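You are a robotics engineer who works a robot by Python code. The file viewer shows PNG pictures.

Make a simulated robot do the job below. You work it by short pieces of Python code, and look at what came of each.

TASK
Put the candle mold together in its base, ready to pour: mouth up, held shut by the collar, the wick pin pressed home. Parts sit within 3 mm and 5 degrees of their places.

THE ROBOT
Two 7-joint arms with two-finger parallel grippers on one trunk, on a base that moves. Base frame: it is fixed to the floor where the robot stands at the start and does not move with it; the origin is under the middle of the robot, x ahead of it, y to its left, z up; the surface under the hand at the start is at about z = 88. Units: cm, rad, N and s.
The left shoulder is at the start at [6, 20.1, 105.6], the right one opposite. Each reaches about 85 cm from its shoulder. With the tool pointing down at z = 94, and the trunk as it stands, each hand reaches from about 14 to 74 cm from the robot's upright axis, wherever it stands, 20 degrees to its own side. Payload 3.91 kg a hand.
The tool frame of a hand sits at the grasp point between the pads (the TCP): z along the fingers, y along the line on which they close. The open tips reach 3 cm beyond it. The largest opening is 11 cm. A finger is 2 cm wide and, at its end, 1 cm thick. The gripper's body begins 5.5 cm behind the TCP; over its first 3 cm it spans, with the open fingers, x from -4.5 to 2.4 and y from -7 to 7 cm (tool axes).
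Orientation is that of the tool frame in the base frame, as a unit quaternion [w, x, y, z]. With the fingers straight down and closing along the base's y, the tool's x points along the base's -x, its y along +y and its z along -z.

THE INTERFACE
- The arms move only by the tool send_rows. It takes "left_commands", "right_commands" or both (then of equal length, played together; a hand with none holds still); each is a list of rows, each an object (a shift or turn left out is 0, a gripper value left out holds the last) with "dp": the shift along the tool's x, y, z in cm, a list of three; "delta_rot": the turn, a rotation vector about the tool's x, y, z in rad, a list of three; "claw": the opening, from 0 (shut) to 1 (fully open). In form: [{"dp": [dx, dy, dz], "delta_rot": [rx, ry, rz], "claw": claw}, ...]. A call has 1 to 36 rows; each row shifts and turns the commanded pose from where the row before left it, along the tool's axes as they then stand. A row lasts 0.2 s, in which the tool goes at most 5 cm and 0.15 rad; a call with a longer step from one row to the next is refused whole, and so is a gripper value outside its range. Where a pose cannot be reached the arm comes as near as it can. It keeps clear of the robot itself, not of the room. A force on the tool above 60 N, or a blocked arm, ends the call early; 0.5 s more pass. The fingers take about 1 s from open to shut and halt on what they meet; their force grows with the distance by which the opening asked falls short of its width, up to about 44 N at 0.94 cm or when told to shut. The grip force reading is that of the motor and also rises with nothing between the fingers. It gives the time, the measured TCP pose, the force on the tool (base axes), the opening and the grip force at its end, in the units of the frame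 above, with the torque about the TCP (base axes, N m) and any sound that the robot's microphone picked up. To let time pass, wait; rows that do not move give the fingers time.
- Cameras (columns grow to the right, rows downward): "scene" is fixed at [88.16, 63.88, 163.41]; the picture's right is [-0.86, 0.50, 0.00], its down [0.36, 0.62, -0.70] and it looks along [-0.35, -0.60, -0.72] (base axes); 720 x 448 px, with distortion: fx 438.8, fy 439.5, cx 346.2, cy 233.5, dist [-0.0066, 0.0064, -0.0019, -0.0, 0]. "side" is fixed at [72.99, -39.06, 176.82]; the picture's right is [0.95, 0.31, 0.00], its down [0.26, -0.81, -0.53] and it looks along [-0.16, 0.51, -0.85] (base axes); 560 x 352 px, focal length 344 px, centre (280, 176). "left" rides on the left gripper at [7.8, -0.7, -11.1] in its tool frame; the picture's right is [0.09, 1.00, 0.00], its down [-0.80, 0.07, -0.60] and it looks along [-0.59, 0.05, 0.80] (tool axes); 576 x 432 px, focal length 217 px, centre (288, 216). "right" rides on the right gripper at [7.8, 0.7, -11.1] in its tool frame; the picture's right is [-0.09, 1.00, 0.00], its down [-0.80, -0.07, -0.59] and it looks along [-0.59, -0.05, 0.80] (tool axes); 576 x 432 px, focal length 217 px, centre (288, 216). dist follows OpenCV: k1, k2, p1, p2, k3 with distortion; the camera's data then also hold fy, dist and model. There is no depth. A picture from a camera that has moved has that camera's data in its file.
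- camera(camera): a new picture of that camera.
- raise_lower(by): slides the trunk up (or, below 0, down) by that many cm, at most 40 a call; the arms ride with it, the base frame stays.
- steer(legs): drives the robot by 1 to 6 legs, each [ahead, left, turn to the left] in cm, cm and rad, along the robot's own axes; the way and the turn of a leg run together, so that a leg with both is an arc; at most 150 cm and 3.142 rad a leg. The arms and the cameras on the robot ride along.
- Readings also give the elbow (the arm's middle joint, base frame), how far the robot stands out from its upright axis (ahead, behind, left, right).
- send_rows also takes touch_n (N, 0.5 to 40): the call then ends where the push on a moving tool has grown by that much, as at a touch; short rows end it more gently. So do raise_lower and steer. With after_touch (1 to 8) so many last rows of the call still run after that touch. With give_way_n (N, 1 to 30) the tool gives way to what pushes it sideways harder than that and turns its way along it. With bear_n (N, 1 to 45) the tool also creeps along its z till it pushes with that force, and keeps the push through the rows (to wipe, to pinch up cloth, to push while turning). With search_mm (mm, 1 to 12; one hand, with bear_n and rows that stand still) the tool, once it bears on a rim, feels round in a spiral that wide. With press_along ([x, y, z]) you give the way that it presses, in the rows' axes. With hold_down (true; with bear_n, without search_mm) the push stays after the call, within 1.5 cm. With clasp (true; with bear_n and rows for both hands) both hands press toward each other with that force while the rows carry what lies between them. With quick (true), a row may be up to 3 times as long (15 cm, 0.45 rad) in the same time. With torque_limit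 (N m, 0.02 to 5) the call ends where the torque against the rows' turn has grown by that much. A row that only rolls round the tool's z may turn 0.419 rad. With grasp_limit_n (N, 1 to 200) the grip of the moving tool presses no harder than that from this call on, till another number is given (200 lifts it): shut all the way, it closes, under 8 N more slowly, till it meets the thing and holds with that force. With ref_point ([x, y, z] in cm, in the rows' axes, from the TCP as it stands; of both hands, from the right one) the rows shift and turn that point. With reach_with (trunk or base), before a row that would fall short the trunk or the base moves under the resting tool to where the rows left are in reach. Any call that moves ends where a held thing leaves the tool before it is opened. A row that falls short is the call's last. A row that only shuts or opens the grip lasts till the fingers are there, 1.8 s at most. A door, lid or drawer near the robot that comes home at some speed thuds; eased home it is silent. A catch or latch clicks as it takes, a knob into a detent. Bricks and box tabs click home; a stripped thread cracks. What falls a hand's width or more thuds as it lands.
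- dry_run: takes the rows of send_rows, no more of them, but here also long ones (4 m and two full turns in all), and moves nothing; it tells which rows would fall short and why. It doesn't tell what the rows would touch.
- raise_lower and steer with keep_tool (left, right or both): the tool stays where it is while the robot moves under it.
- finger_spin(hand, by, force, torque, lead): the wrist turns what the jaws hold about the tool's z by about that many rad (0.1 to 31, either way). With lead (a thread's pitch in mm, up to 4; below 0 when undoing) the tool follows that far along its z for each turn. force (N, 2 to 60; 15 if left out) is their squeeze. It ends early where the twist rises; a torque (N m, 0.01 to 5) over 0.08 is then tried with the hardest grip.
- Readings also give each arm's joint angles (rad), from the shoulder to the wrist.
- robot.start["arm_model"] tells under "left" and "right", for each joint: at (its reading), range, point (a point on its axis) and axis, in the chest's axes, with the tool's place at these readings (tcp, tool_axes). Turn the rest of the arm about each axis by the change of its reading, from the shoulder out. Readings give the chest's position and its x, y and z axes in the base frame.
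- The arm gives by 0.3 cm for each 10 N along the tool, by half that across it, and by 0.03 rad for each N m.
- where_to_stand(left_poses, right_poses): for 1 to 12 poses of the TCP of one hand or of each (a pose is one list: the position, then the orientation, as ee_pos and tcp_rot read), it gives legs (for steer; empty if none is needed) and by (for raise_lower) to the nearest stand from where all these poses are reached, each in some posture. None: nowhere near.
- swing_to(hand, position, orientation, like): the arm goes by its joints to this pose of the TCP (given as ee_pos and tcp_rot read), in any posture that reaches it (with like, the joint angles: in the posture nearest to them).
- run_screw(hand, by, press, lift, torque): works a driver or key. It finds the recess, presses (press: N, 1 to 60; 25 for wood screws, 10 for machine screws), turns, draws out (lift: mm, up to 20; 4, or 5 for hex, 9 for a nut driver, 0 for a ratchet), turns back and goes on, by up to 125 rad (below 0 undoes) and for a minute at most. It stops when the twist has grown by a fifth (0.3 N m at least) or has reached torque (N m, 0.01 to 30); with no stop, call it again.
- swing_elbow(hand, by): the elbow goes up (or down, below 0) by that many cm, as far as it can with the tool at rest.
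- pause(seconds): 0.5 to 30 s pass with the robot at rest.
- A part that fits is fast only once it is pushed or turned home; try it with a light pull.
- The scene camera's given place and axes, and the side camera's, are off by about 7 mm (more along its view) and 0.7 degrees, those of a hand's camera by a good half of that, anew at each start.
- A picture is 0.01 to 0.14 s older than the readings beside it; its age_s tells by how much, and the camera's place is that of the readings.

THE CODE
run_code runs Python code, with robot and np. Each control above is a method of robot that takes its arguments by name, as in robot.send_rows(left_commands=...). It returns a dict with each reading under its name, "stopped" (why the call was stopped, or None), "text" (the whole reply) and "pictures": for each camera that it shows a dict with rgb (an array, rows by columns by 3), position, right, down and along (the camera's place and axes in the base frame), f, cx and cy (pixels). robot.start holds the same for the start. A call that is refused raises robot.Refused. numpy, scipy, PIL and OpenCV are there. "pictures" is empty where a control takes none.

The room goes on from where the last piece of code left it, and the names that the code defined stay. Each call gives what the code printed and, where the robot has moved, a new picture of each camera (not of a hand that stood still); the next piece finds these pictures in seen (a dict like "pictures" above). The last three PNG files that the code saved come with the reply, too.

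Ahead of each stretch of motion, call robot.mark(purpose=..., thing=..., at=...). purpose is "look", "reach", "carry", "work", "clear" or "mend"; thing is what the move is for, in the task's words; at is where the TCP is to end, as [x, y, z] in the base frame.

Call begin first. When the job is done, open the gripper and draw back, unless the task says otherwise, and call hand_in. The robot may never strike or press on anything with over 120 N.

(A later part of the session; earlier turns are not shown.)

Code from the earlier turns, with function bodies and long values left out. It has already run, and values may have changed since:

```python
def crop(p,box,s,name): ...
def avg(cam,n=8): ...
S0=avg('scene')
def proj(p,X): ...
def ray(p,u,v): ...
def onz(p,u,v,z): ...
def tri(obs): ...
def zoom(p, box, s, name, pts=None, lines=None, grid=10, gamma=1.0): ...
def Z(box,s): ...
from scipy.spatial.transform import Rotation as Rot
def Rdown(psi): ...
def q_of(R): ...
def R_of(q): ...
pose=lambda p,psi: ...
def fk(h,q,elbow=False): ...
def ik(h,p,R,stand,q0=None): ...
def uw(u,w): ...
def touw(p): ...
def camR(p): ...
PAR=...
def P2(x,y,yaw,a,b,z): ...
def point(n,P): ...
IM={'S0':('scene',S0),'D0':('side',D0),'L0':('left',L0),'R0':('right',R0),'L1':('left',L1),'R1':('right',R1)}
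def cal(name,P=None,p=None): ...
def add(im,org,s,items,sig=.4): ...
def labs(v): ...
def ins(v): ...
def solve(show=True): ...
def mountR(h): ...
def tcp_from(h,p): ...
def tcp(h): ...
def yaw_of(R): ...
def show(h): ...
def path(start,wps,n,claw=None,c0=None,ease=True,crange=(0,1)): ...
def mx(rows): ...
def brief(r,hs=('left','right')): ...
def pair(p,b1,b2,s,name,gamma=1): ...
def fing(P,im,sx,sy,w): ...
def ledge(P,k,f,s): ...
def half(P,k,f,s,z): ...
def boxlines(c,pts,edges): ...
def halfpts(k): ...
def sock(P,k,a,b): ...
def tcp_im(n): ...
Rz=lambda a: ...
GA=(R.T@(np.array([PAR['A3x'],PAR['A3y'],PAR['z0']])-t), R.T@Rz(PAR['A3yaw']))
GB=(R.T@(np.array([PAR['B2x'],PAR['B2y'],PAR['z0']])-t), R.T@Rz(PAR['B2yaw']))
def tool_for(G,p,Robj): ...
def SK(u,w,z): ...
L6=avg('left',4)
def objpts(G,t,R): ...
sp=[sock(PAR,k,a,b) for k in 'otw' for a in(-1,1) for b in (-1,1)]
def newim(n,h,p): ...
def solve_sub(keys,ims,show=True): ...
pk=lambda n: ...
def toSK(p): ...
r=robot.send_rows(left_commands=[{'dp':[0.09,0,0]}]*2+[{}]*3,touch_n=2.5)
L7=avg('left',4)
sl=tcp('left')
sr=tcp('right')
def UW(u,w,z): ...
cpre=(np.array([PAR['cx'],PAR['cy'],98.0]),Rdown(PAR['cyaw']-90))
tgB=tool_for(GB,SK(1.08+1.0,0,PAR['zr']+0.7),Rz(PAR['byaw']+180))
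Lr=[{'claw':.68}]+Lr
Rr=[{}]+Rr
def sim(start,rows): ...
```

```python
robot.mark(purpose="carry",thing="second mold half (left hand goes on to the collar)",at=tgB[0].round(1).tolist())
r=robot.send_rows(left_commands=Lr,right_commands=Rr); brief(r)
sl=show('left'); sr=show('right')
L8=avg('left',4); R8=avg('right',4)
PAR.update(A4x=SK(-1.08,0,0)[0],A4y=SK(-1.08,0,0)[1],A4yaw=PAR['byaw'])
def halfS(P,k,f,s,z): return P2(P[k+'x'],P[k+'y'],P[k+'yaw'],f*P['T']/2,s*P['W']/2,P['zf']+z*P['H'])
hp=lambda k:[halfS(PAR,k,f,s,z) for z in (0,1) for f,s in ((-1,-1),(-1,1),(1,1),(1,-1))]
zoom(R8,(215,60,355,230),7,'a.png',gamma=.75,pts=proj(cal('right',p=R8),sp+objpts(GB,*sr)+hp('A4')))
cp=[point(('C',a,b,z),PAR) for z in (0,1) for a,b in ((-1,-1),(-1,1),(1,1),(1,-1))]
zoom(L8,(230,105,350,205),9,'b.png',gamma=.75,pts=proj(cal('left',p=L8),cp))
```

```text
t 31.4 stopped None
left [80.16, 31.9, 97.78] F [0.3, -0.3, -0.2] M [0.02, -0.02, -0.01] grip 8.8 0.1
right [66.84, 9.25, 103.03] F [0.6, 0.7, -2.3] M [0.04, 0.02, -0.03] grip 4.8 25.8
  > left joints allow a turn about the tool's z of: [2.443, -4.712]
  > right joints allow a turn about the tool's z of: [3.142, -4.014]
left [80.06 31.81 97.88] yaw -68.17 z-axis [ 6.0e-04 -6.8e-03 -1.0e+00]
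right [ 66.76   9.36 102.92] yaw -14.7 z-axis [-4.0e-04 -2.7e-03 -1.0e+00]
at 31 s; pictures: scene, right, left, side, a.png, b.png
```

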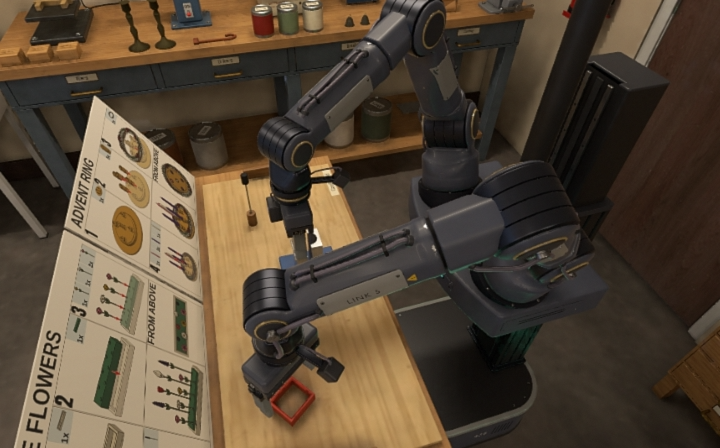

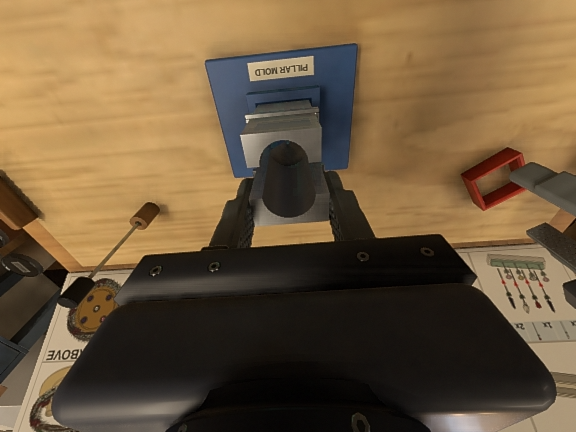

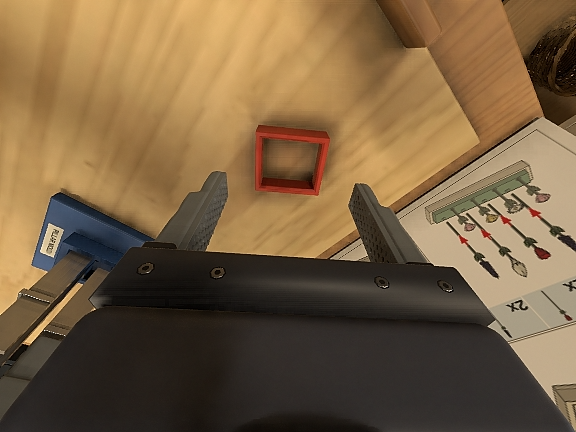

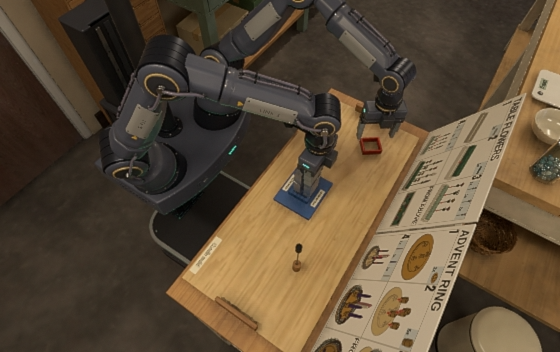

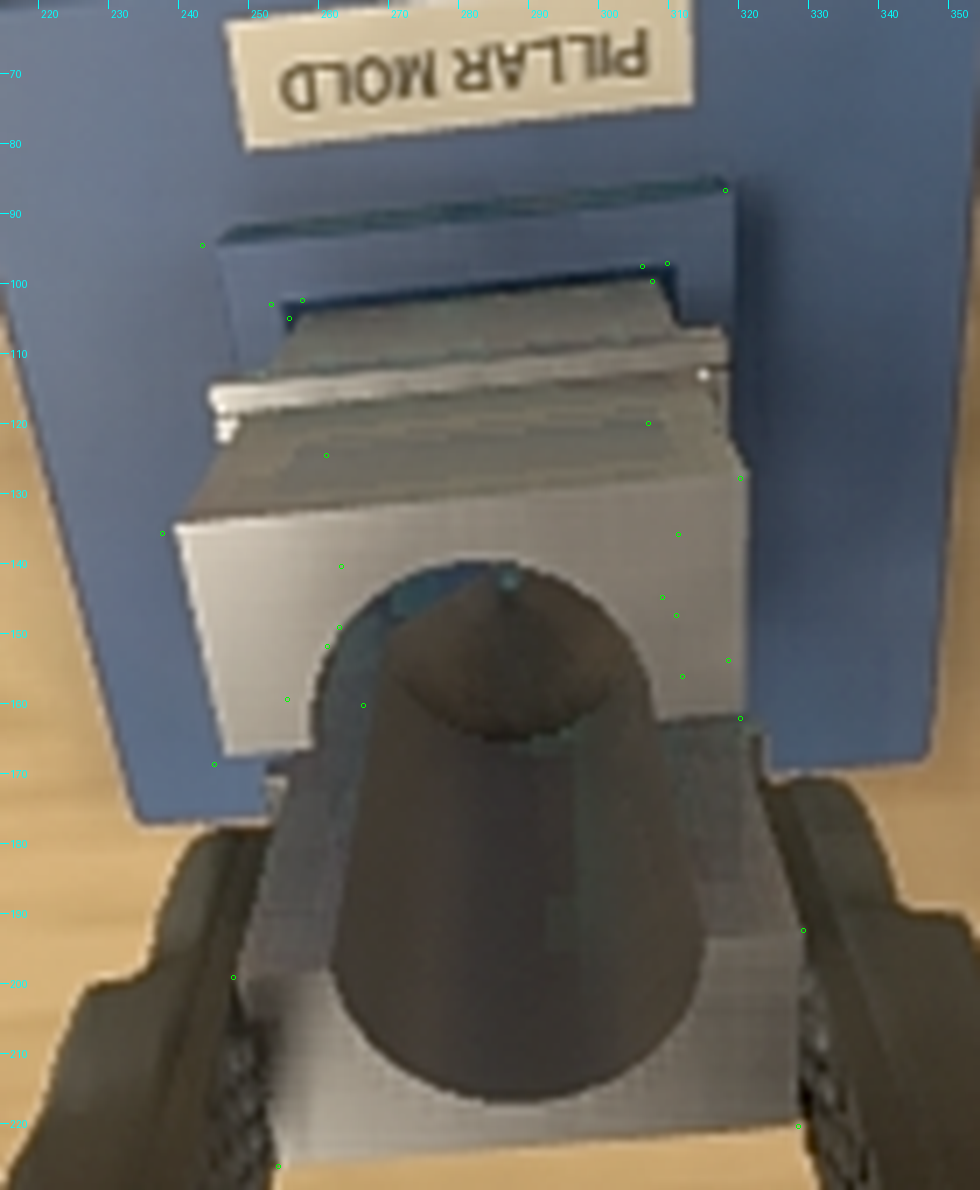

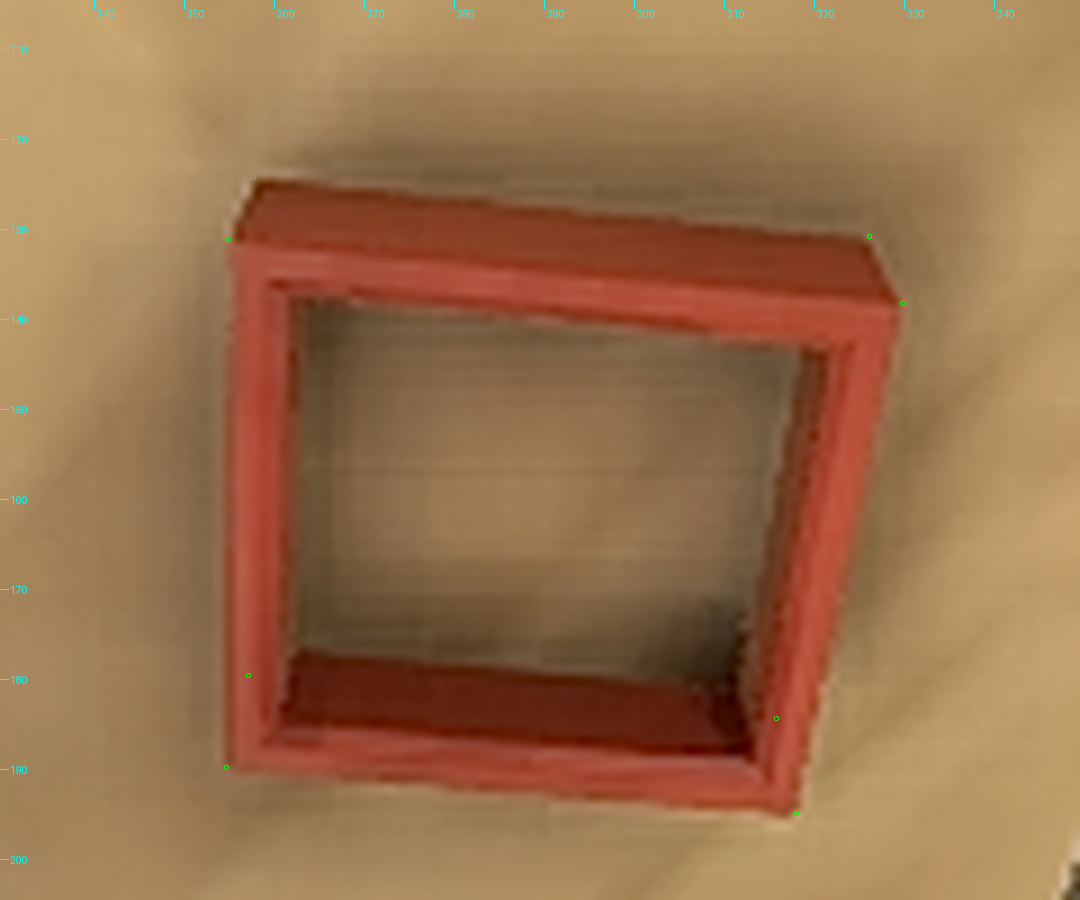

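```python
newim('R8','right',R8); newim('L8','left',L8)
add('R8',(215,60),7,[(('lab',-1,'i',-1),(245,152)),(('lab',-1,'i',1),(695,104)),(('lab',-1,'o',-1),(224,21)),((sock,'o',-1,-1),(214,246)),((sock,'o',-1,1),(735,189)),((sock,'t',-1,-1),(282,303)),((sock,'t',-1,1),(677,264)),
  ((halfS,'A4',-1,-1,1),(172,525)),((halfS,'A4',-1,1,1),(749,469)),((halfS,'A4',1,-1,1),(225,757)),((halfS,'A4',1,1,1),(747,713))],.35)
add('L8',(230,105),9,[(('C',-1,1,1),(231,241)),(('C',1,1,1),(902,305)),(('C',1,-1,1),(796,817)),(('C',-1,-1,1),(226,770)),(('C',-1,1,0),(254,178)),(('C',1,1,0),(868,238))],.35)
POSESIG=[.07,.12]
solve()
for n in ('L5','L6','L8','R2','R3','R8'): print(n,np.round([PAR[f'{n}_{i}'] for i in range(6)],3))
t,R=tcp_im('R3'); GB=(R.T@(np.array([PAR['B2x'],PAR['B2y'],PAR['z0']])-t), R.T@Rz(PAR['B2yaw']))
t,R=tcp_im('R8'); print('B foot',toSK(t+R@GB[0]),'B top',toSK(t+R@(GB[0]+GB[1]@[0,0,PAR['H']])),'rot',Rot.from_matrix(Rz(PAR['byaw']+180).T@R@GB[1]).as_rotvec(degrees=True))
print('A',toSK([PAR['A4x'],PAR['A4y'],0]),PAR['A4yaw'])
zoom(R8,(215,60,355,230),7,'a.png',gamma=.75,pts=proj(cal('R8'),[sock(PAR,k,a,b) for k in 'otw' for a in(-1,1) for b in (-1,1)]+objpts(GB,t,R)+hp('A4')))
zoom(L8,(0,220,130,380),7,'b.png',gamma=.75,pts=proj(cal('L8'),[sock(PAR,k,a,b) for k in 'otw' for a in(-1,1) for b in (-1,1)]+objpts(GB,t,R)+hp('A4')))
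```

```text
bx=64.60±0.05; by=9.68±0.03; byaw=-14.89±0.12; z0=89.01±0.12; zp=90.21±0.12; zr=91.71±0.12; zf=90.23±0.13; ia=2.25±0.05; ib=2.54±0.05; l1=3.98±0.01; l2=5.43±0.02; lw=3.03±0.01; Ax=79.63±0.05; Ay=10.31±0.04; Ayaw=20.04±0.28; Bx=71.89±0.06; By=-22.24±0.06; Byaw=-87.59±0.29; W=4.81±0.02; T=2.09±0.01; H=10.95±0.04; px=68.90±0.07; py=-11.93±0.08; pz=103.75±0.14; hx=69.13±0.07; hy=-12.20±0.07; hz=92.45±0.13; cx=80.02±0.06; cy=31.86±0.05; cyaw=21.68±0.19; ca=2.94±0.01; cb=2.63±0.01; cz=91.03±0.12; scene0=-0.38±0.23; scene1=-0.08±0.25; scene2=0.97±0.20; scene3=-0.27±0.14; scene4=0.37±0.14; scene5=0.23±0.12; side0=-0.09±0.28; side1=-0.13±0.33; side2=0.32±0.24; side3=-0.45±0.19; side4=0.17±0.17; side5=-0.52±0.16; left0=-0.22±0.03; left1=-0.26±0.06; left2=0.46±0.11; left3=-0.16±0.09; left4=0.24±0.08; left5=-0.07±0.10; right0=-0.16±0.04; right1=0.09±0.07; right2=-0.14±0.12; right3=-0.09±0.11; right4=0.07±0.10; right5=0.43±0.11; fx=0.97±0.02; fz=2.94±0.10; fy=0.03±0.03; lh=4.06±0.06; lo=0.29±0.01; A2x=74.47±0.05; A2y=8.85±0.04; A2yaw=15.57±0.18; B2x=71.76±0.08; B2y=-22.22±0.10; B2yaw=-87.69±0.34; oa=3.10±0.01; ob=3.39±0.01; ta=2.33±0.01; tb=2.63±0.01; wa=2.12±0.01; wb=2.44±0.02; ch=0.18±0.07; A3x=74.42±0.05; A3y=8.94±0.04; A3yaw=15.30±0.30; A4x=63.50±0.06; A4y=9.94±0.04; A4yaw=-14.80±0.28
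S0 rms px 0.21 | D0 rms px 0.28 | L0 rms px 0.33 | R0 rms px 0.19 | L1 rms px 0.25 | R1 rms px 0.26 | L2 rms px 0.28 | R2 rms px 0.18 | L3 rms px 0.16 | R3 rms px 0.32 | S3 rms px 0.34 | D3 rms px 0.21 | L5 rms px 0.32 | L6 rms px 0.22 | R8 rms px 0.13 | L8 rms px 0.1 | 
out L5 (<function sock at 0x7f8918a400e0>, 'f', 1, 1) [-0.7  1.3]
L5 [ 0.051  0.026 -0.014  0.061  0.032 -0.037]
L6 [ 0.017  0.033  0.002  0.01  -0.021  0.054]
L8 [-0.008  0.006 -0.009  0.016  0.004  0.006]
R2 [-0.042 -0.059  0.005  0.002  0.045  0.068]
R3 [ 0.    -0.    -0.051 -0.013  0.08  -0.   ]
R8 [-0.022 -0.067  0.035 -0.089  0.028 -0.026]
B foot [ 2.01891674  0.11233244 92.33670943] B top [  2.02271272   0.16580781 103.28445202] rot [ 0.27983882 -0.0202316   0.14954928]
A [-1.12916499 -0.03474919  0.        ] -14.802544136501522
at 31 s; pictures: a.png, b.png
```

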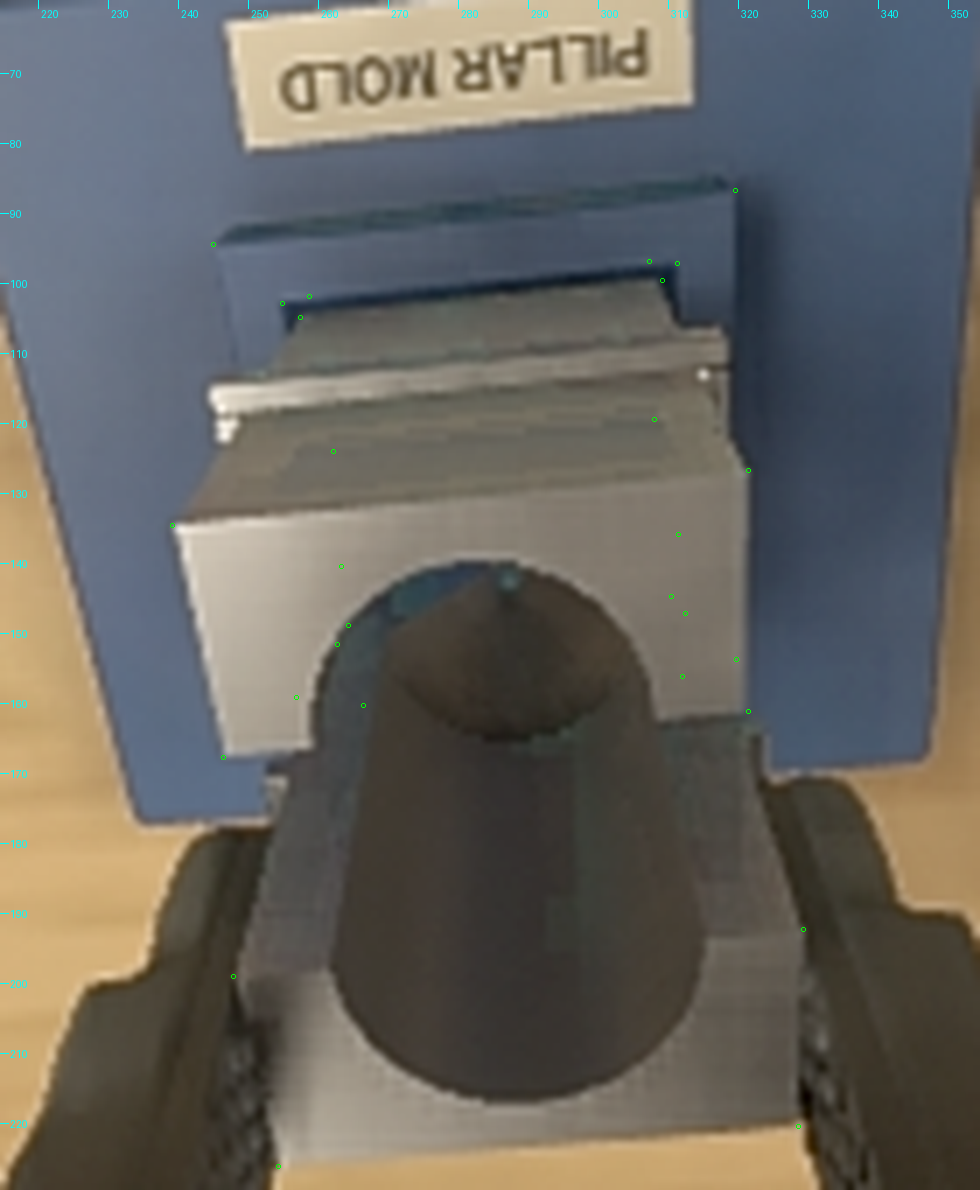

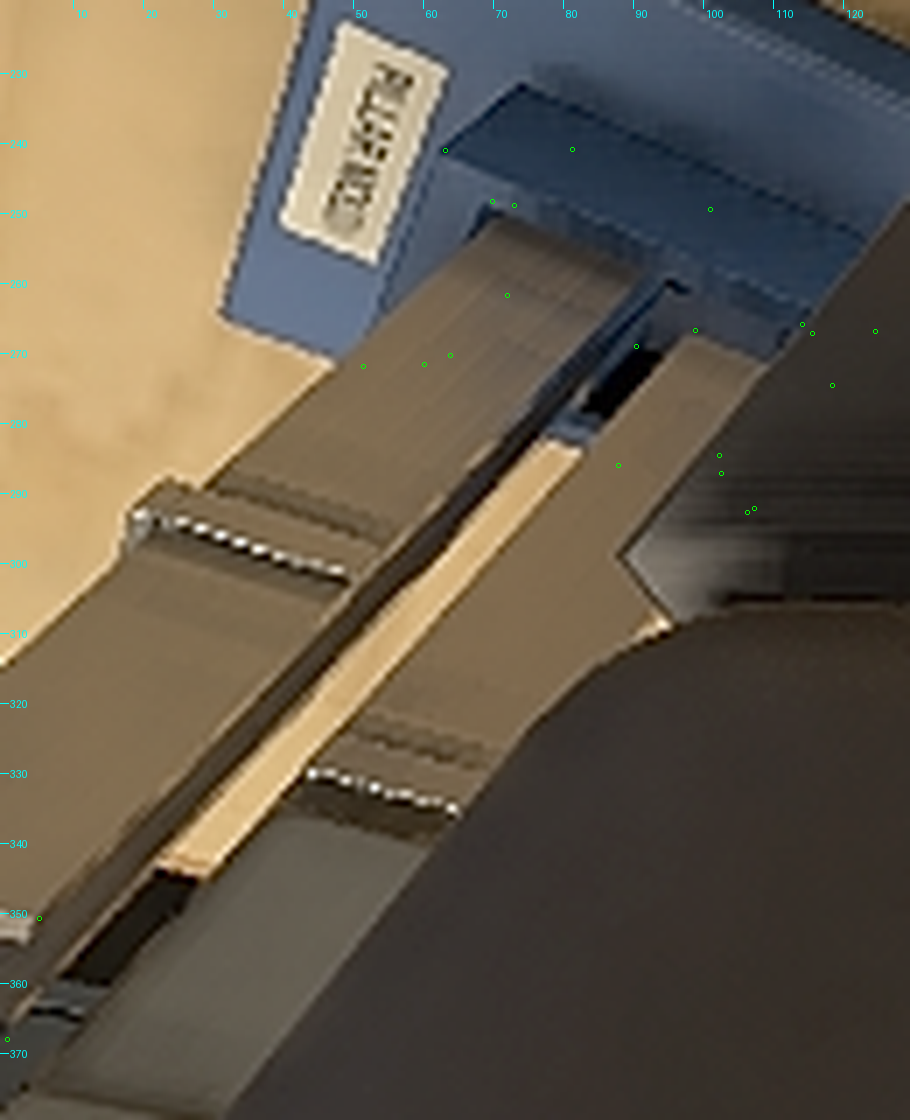

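```python
t,R=tcp_im('R8')
Ro=Rz(PAR['byaw']+180)
t1=tool_for(GB,SK(1.05,-0.01,PAR['zr']+0.35),Ro); t2=tool_for(GB,SK(1.04,-0.01,PAR['zf']-0.4),Ro)
Rr=path((t,R),[t1],4)+path(t1,[t2],9,ease=False)
robot.mark(purpose="carry",thing="second mold half",at=(t2[0]+[0,0,.4]).round(1).tolist())
r=robot.send_rows(right_commands=Rr,touch_n=5); brief(r,['right'])
sr=show('right'); print('foot',toSK(sr[0]+sr[1]@GB[0]))
R9=avg('right',4); L9=avg('left',3)
zoom(R9,(215,80,355,235),7,'a.png',gamma=.75,pts=proj(cal('right',p=R9),sp+objpts(GB,*sr)+hp('A4')))
zoom(L9,(0,220,130,380),7,'b.png',gamma=.75)
```

```text
t 34.8 stopped stopped in row 13 (right hand): the force on the tool changed by as much as was asked; the commanded pose now lies on the row's line, as far along as the tool got
right [65.7, 9.27, 100.86] F [1.2, 1.8, -0.8] M [0.1, -0.05, 0.0] grip 4.8 25.9
  > right joints allow a turn about the tool's z of: [3.142, -4.014]
  > stopped in row 13 (right hand): the force on the tool changed by as much as was asked; the commanded pose now lies on the row's line, as far along as the tool got
right [ 65.74   9.26 100.88] yaw -15.1 z-axis [ 0.0085  0.009  -0.9999]
foot [1.12449255e+00 9.45765716e-03 9.02558646e+01]
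at 35 s; pictures: scene, right, side, a.png, b.png
```

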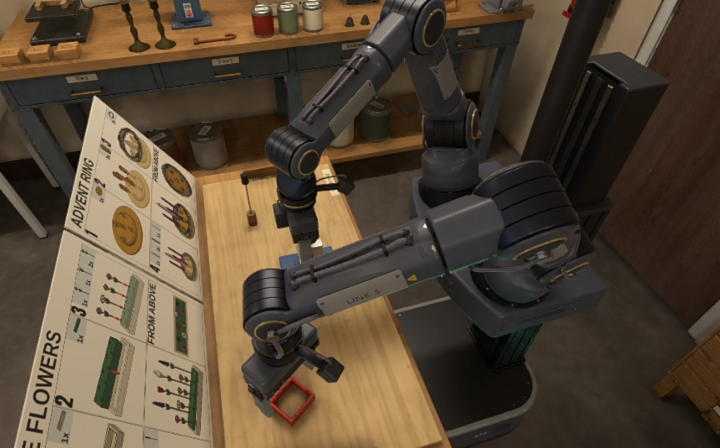

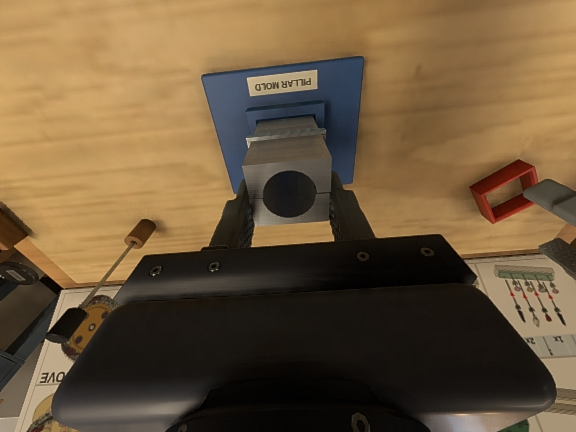

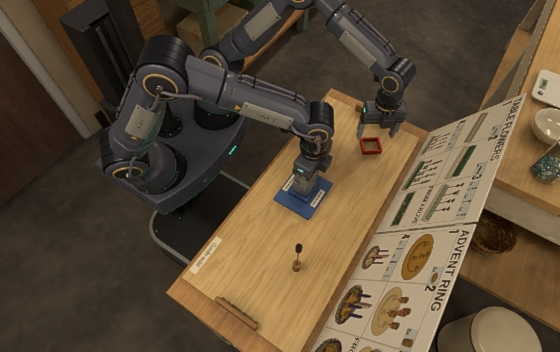

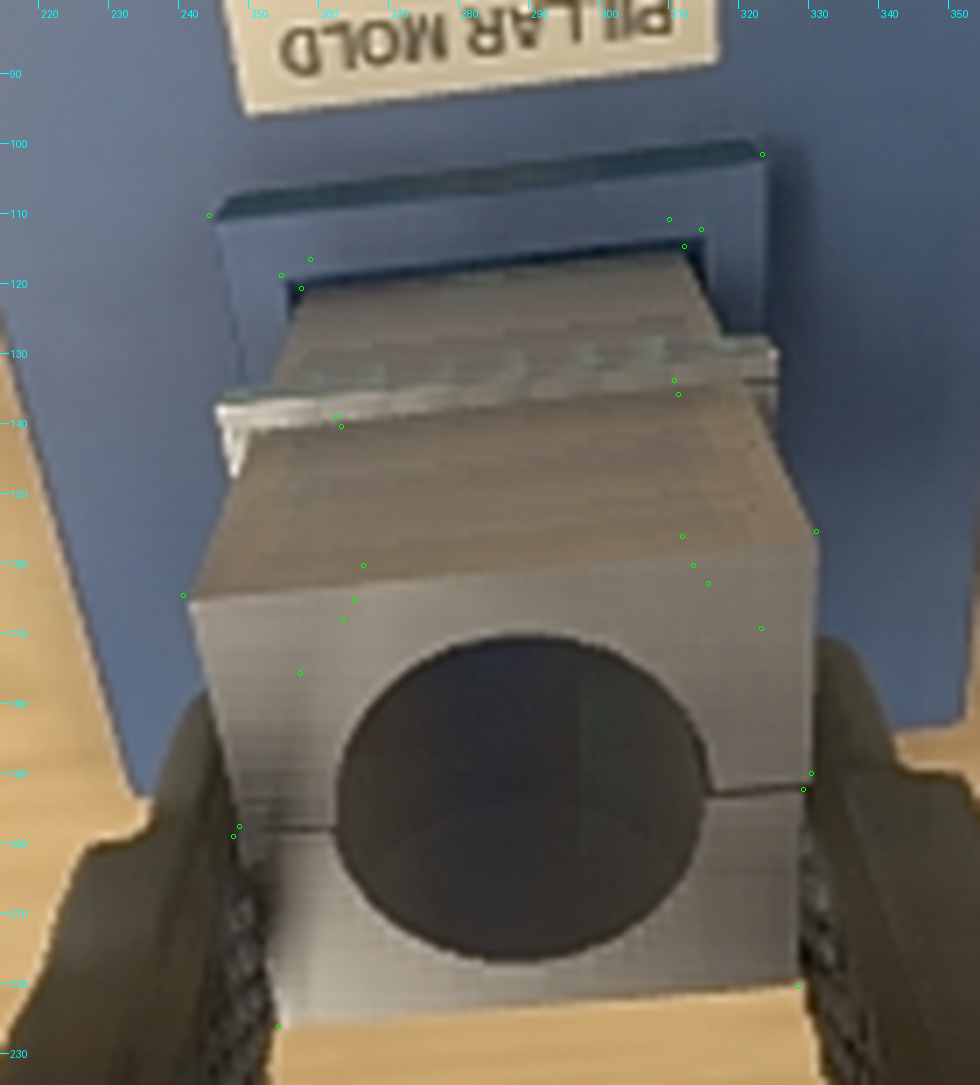

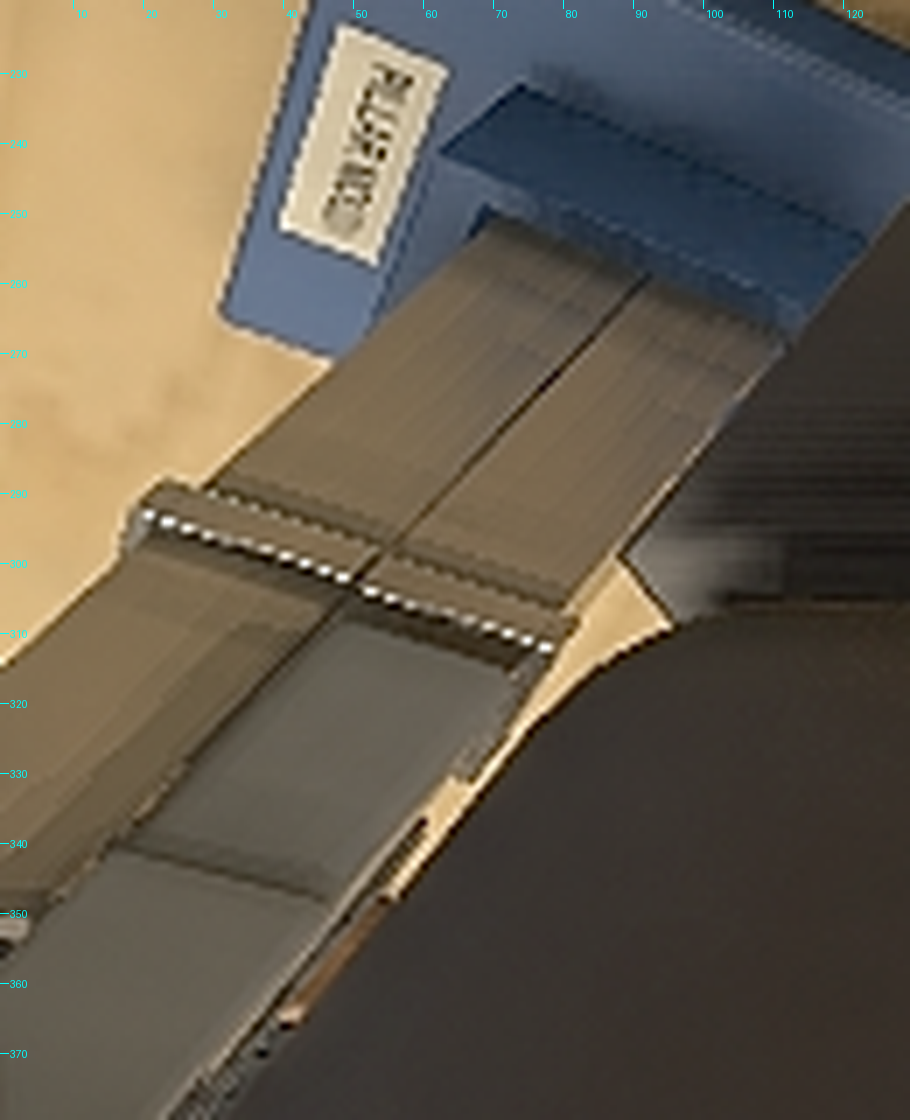

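```python
zoom(R8,(50,190,175,320),8,'a.png',gamma=.6,pts=proj(cal('R8'),[point(('pin',),PAR),point(('holder',),PAR)]))
zoom(L6,(10,190,155,320),7,'b.png',gamma=.6,pts=proj(cal('L6'),[point(('pin',),PAR),point(('holder',),PAR)]))
ax=point(('pin',),PAR)-point(('holder',),PAR); ax/=np.linalg.norm(ax); print(ax)
pts=[point(('pin',),PAR)-ax*k for k in np.arange(0,15.1,1)]
zoom(S0,(225,160,275,235),13,'c.png',gamma=.6,pts=proj(cal('S0'),pts))
```

```text
[-0.02045385  0.02384018  0.99950652]
at 35 s; pictures: a.png, b.png, c.png
```

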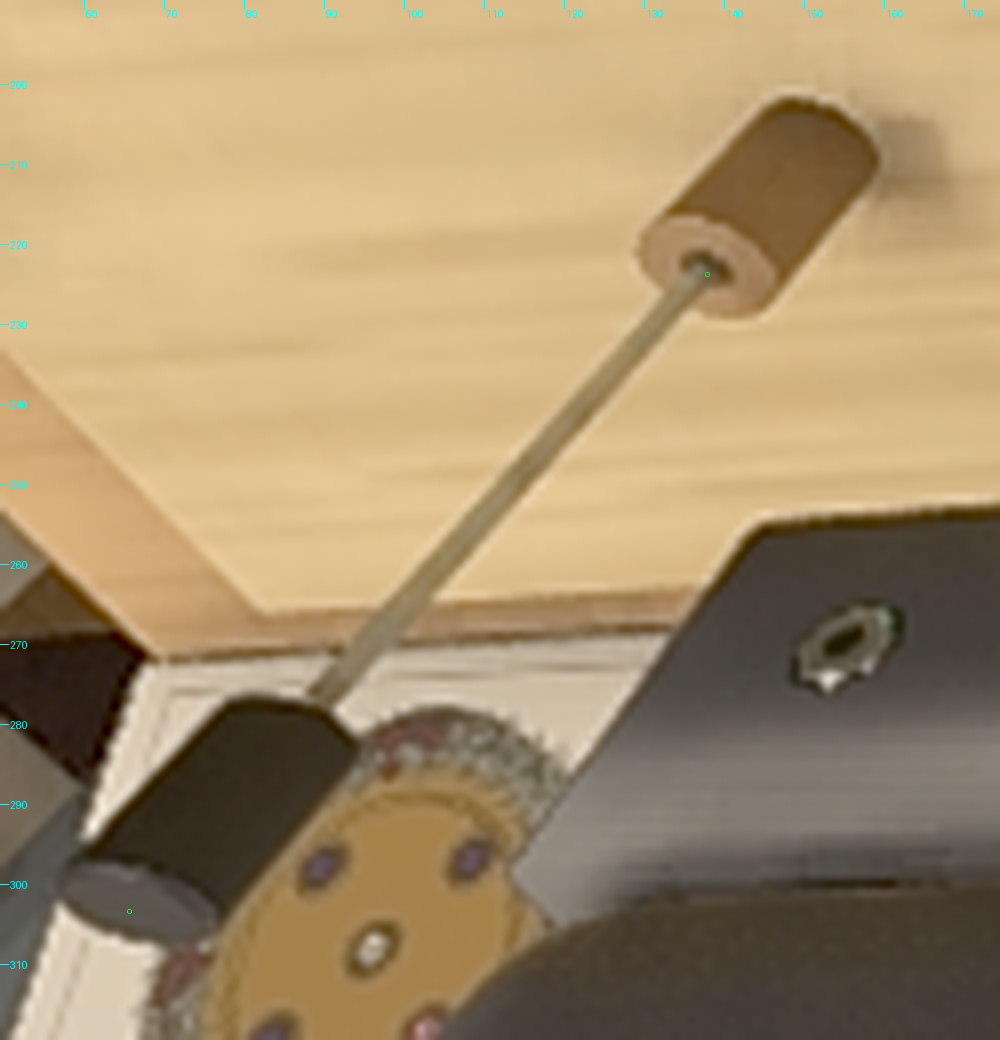

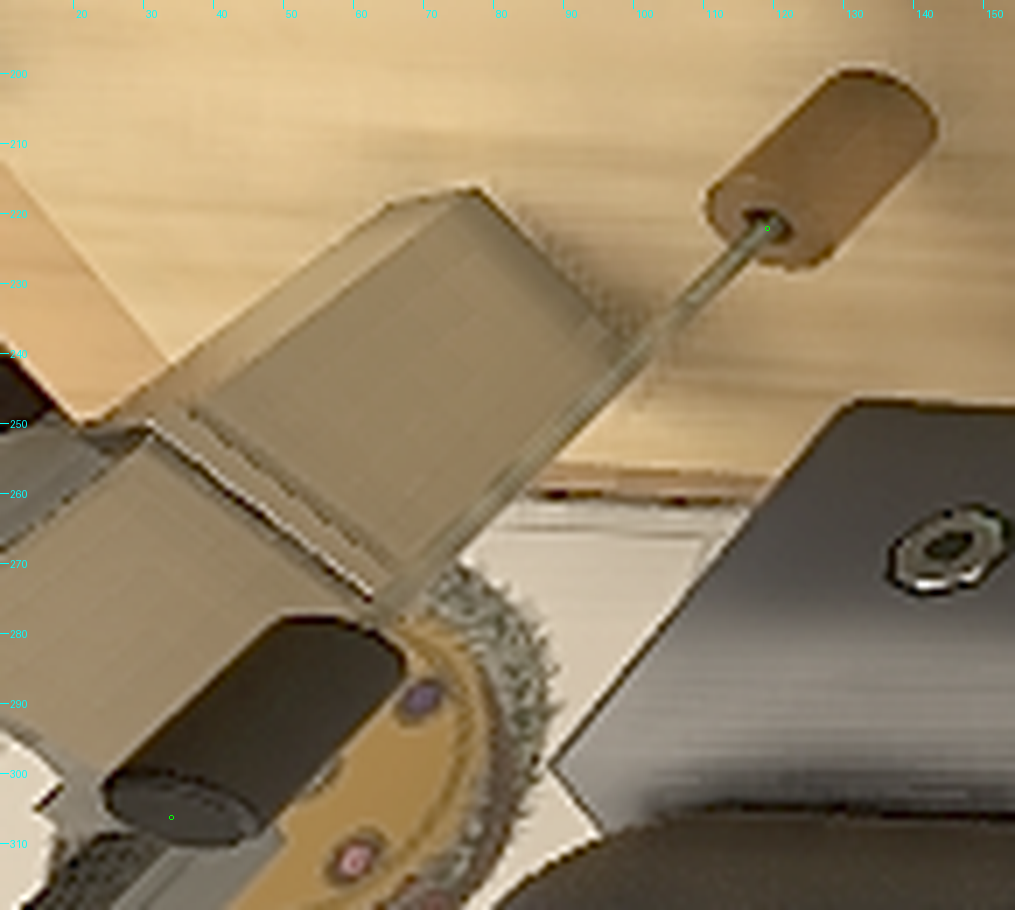

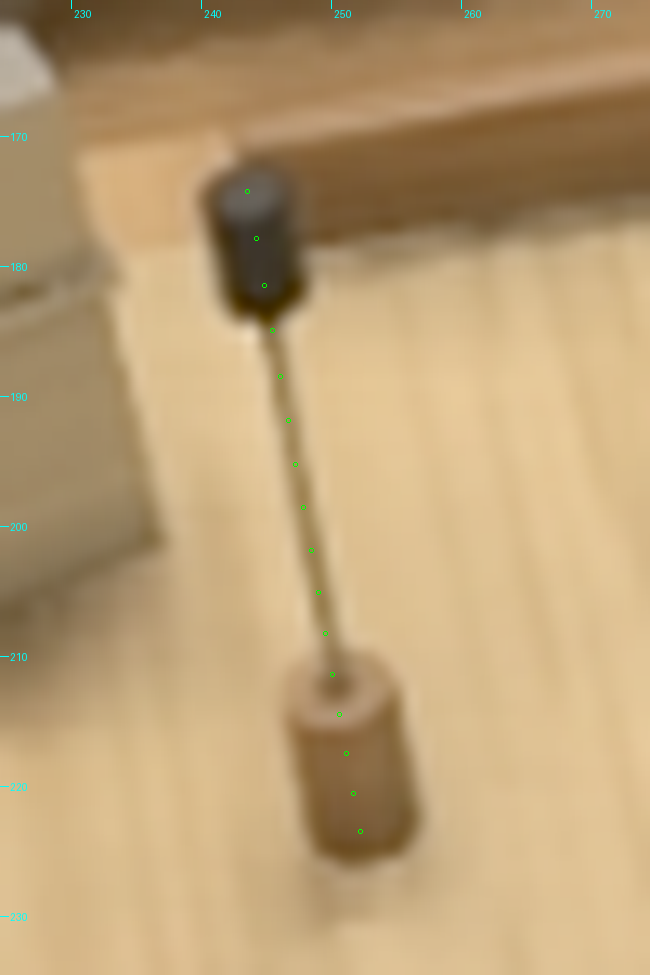

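```python
add('R8',(50,190),8,[(('pin',),(135,902)),(('holder',),(708,268))],.5)
add('L6',(10,190),7,[(('pin',),(181,807)),(('holder',),(767,226))],.5)
solve_sub(['px','py','pz','hx','hy','hz'],list(IM),show=False); print([round(PAR[k],2) for k in ['px','py','pz','hx','hy','hz']])
sl=tcp_im('L8'); sr=tcp('right')
gC=(np.array([PAR['cx'],PAR['cy'],92.35]),Rdown(PAR['cyaw']-90))
ppre=(np.array([PAR['px'],PAR['py'],108.5]),Rdown(-15))
Rr=[{'claw':.66}]+path(sr,[(sr[0]+[0,0,5.3],sr[1]),(sr[0]*.5+ppre[0]*.5+[0,0,4.6],Rdown(-15)),ppre],14,claw=.42,c0=.66,crange=(.4,1))
Lr=[{}]+path(sl,[gC],14,claw=.76,c0=.8)
print(mx(Rr[1:]))
robot.mark(purpose="reach",thing="collar (right hand lets go and goes on to the wick pin)",at=gC[0].round(1).tolist())
r=robot.send_rows(left_commands=Lr,right_commands=Rr); brief(r)
sl=show('left'); sr=show('right')
L10=avg('left',4); R10=avg('right',4)
cp=[point(('C',a,b,z),PAR) for z in (0,1) for a,b in ((-1,-1),(-1,1),(1,1),(1,-1))]
zoom(L10,(210,125,370,250),7,'a.png',gamma=.75,pts=proj(cal('left',p=L10),cp))
zoom(R10,(245,100,335,215),9,'b.png',gamma=.6,pts=proj(cal('right',p=R10),[point(('pin',),PAR),point(('holder',),PAR)]))
```

```text
[np.float64(68.91), np.float64(-11.96), np.float64(103.64), np.float64(69.12), np.float64(-12.19), np.float64(92.42)]
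(np.float64(3.4665613281504157), np.float64(0.0030298897578880228))
t 38.7 stopped None
left [80.17, 31.99, 92.16] F [-0.4, -0.8, -0.5] M [0.02, -0.01, -0.02] grip 8.39 0.1
right [69.01, -12.04, 108.58] F [0.5, -1.0, 0.0] M [-0.02, 0.0, 0.03] grip 4.59 0.1
  > left joints allow a turn about the tool's z of: [2.443, -4.712]
  > right joints allow a turn about the tool's z of: [3.316, -3.316]
left [79.96 31.87 92.34] yaw -68.08 z-axis [-1.7e-03  6.0e-04 -1.0e+00]
right [ 69.07 -12.   108.73] yaw -14.87 z-axis [-0.0052 -0.0028 -1.    ]
at 39 s; pictures: scene, right, left, side, a.png, b.png
```

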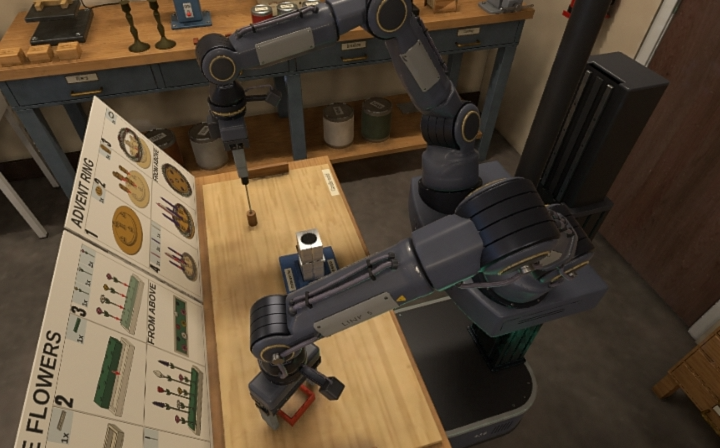

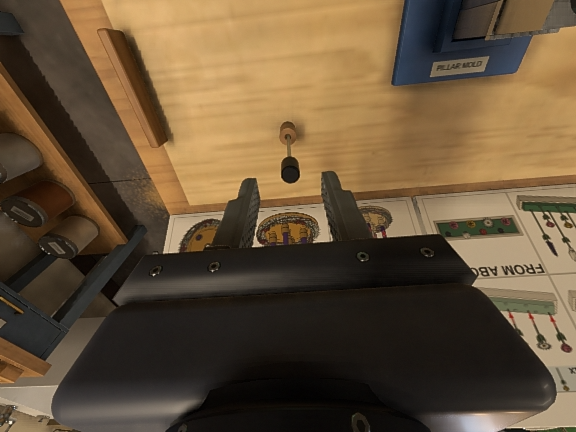

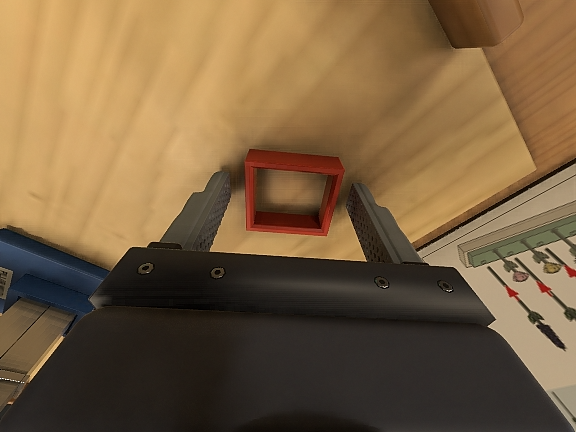

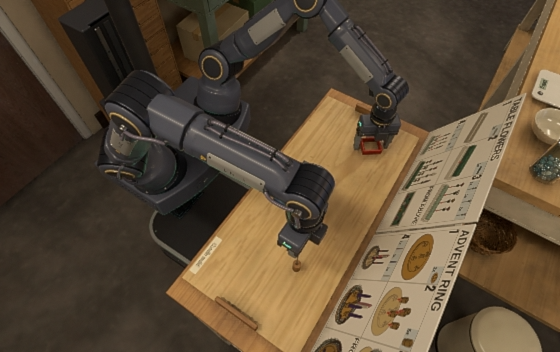

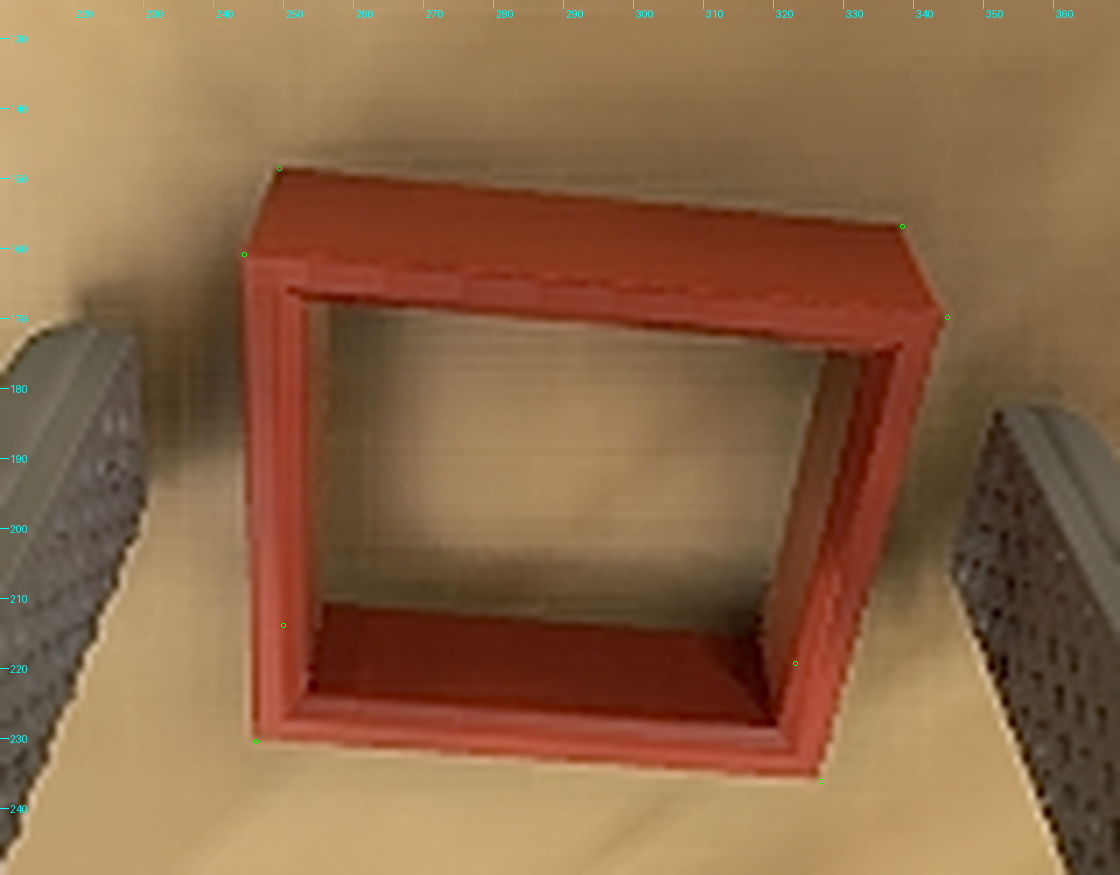

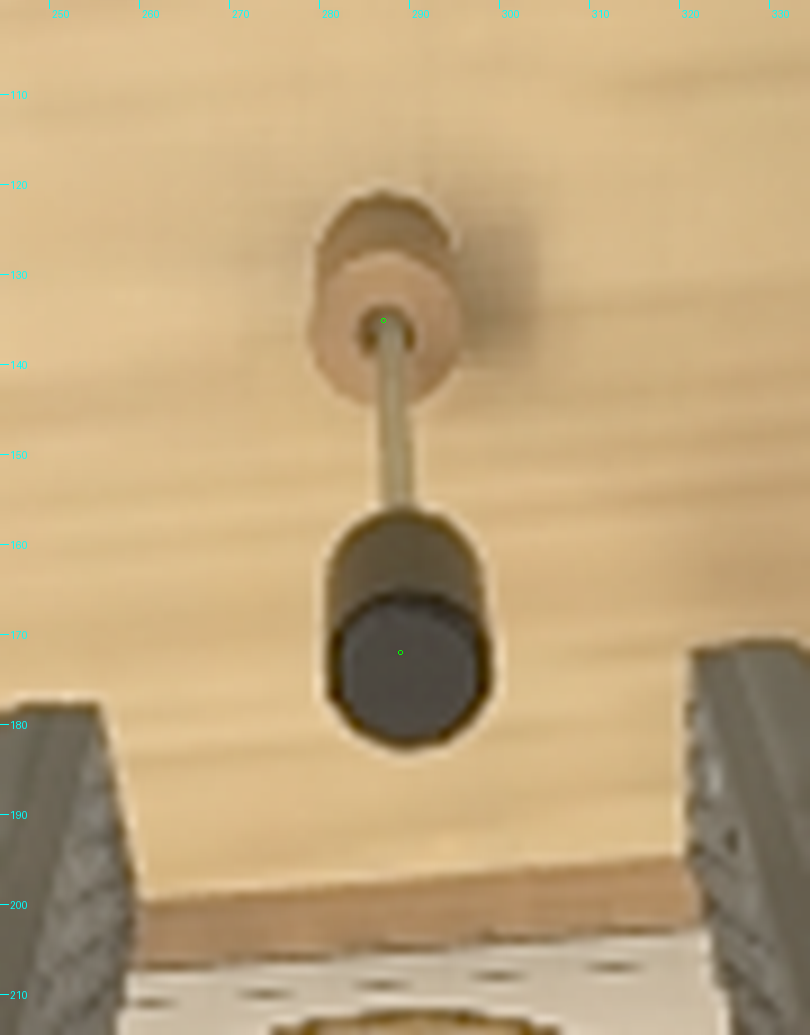

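```python
robot.mark(purpose="reach",thing="collar",at=gC[0].round(1).tolist())
r=robot.send_rows(left_commands=[{'claw':0.}],grasp_limit_n=25); brief(r,['left'])
sl=show('left')
L11=avg('left',5); newim('L11','left',L11)
def col(P,k,a,b,da,z): return P2(P[k+'x'],P[k+'y'],P[k+'yaw'],a*(P['ca']-da),b*(P['cb']-da),P['z0']+z)
c=cal('L11'); hc=PAR['cz']-PAR['z0']
pts=[col(PAR,'c',a,b,da,z) for a,b in ((-1,-1),(-1,1),(1,1),(1,-1)) for da,z in ((0,0),(0,hc),(.27,hc),(.48,hc-.2),(.48,0),(.48,.2))]
zoom(L11,(232,138,356,245),9,'a.png',gamma=.6,pts=proj(c,pts))
zoom(L11,(232,138,356,245),9,'b.png',gamma=.6)
```

```text
t 40.4 stopped None
left [80.17, 32.01, 92.19] F [-0.2, 0.3, 0.1] M [-0.04, 0.01, -0.01] grip 5.79 25.6
  > left joints allow a turn about the tool's z of: [2.443, -4.712]
left [79.94 31.94 92.35] yaw -68.24 z-axis [ 1.e-03  3.e-04 -1.e+00]
at 40 s; pictures: scene, left, side, a.png, b.png
```

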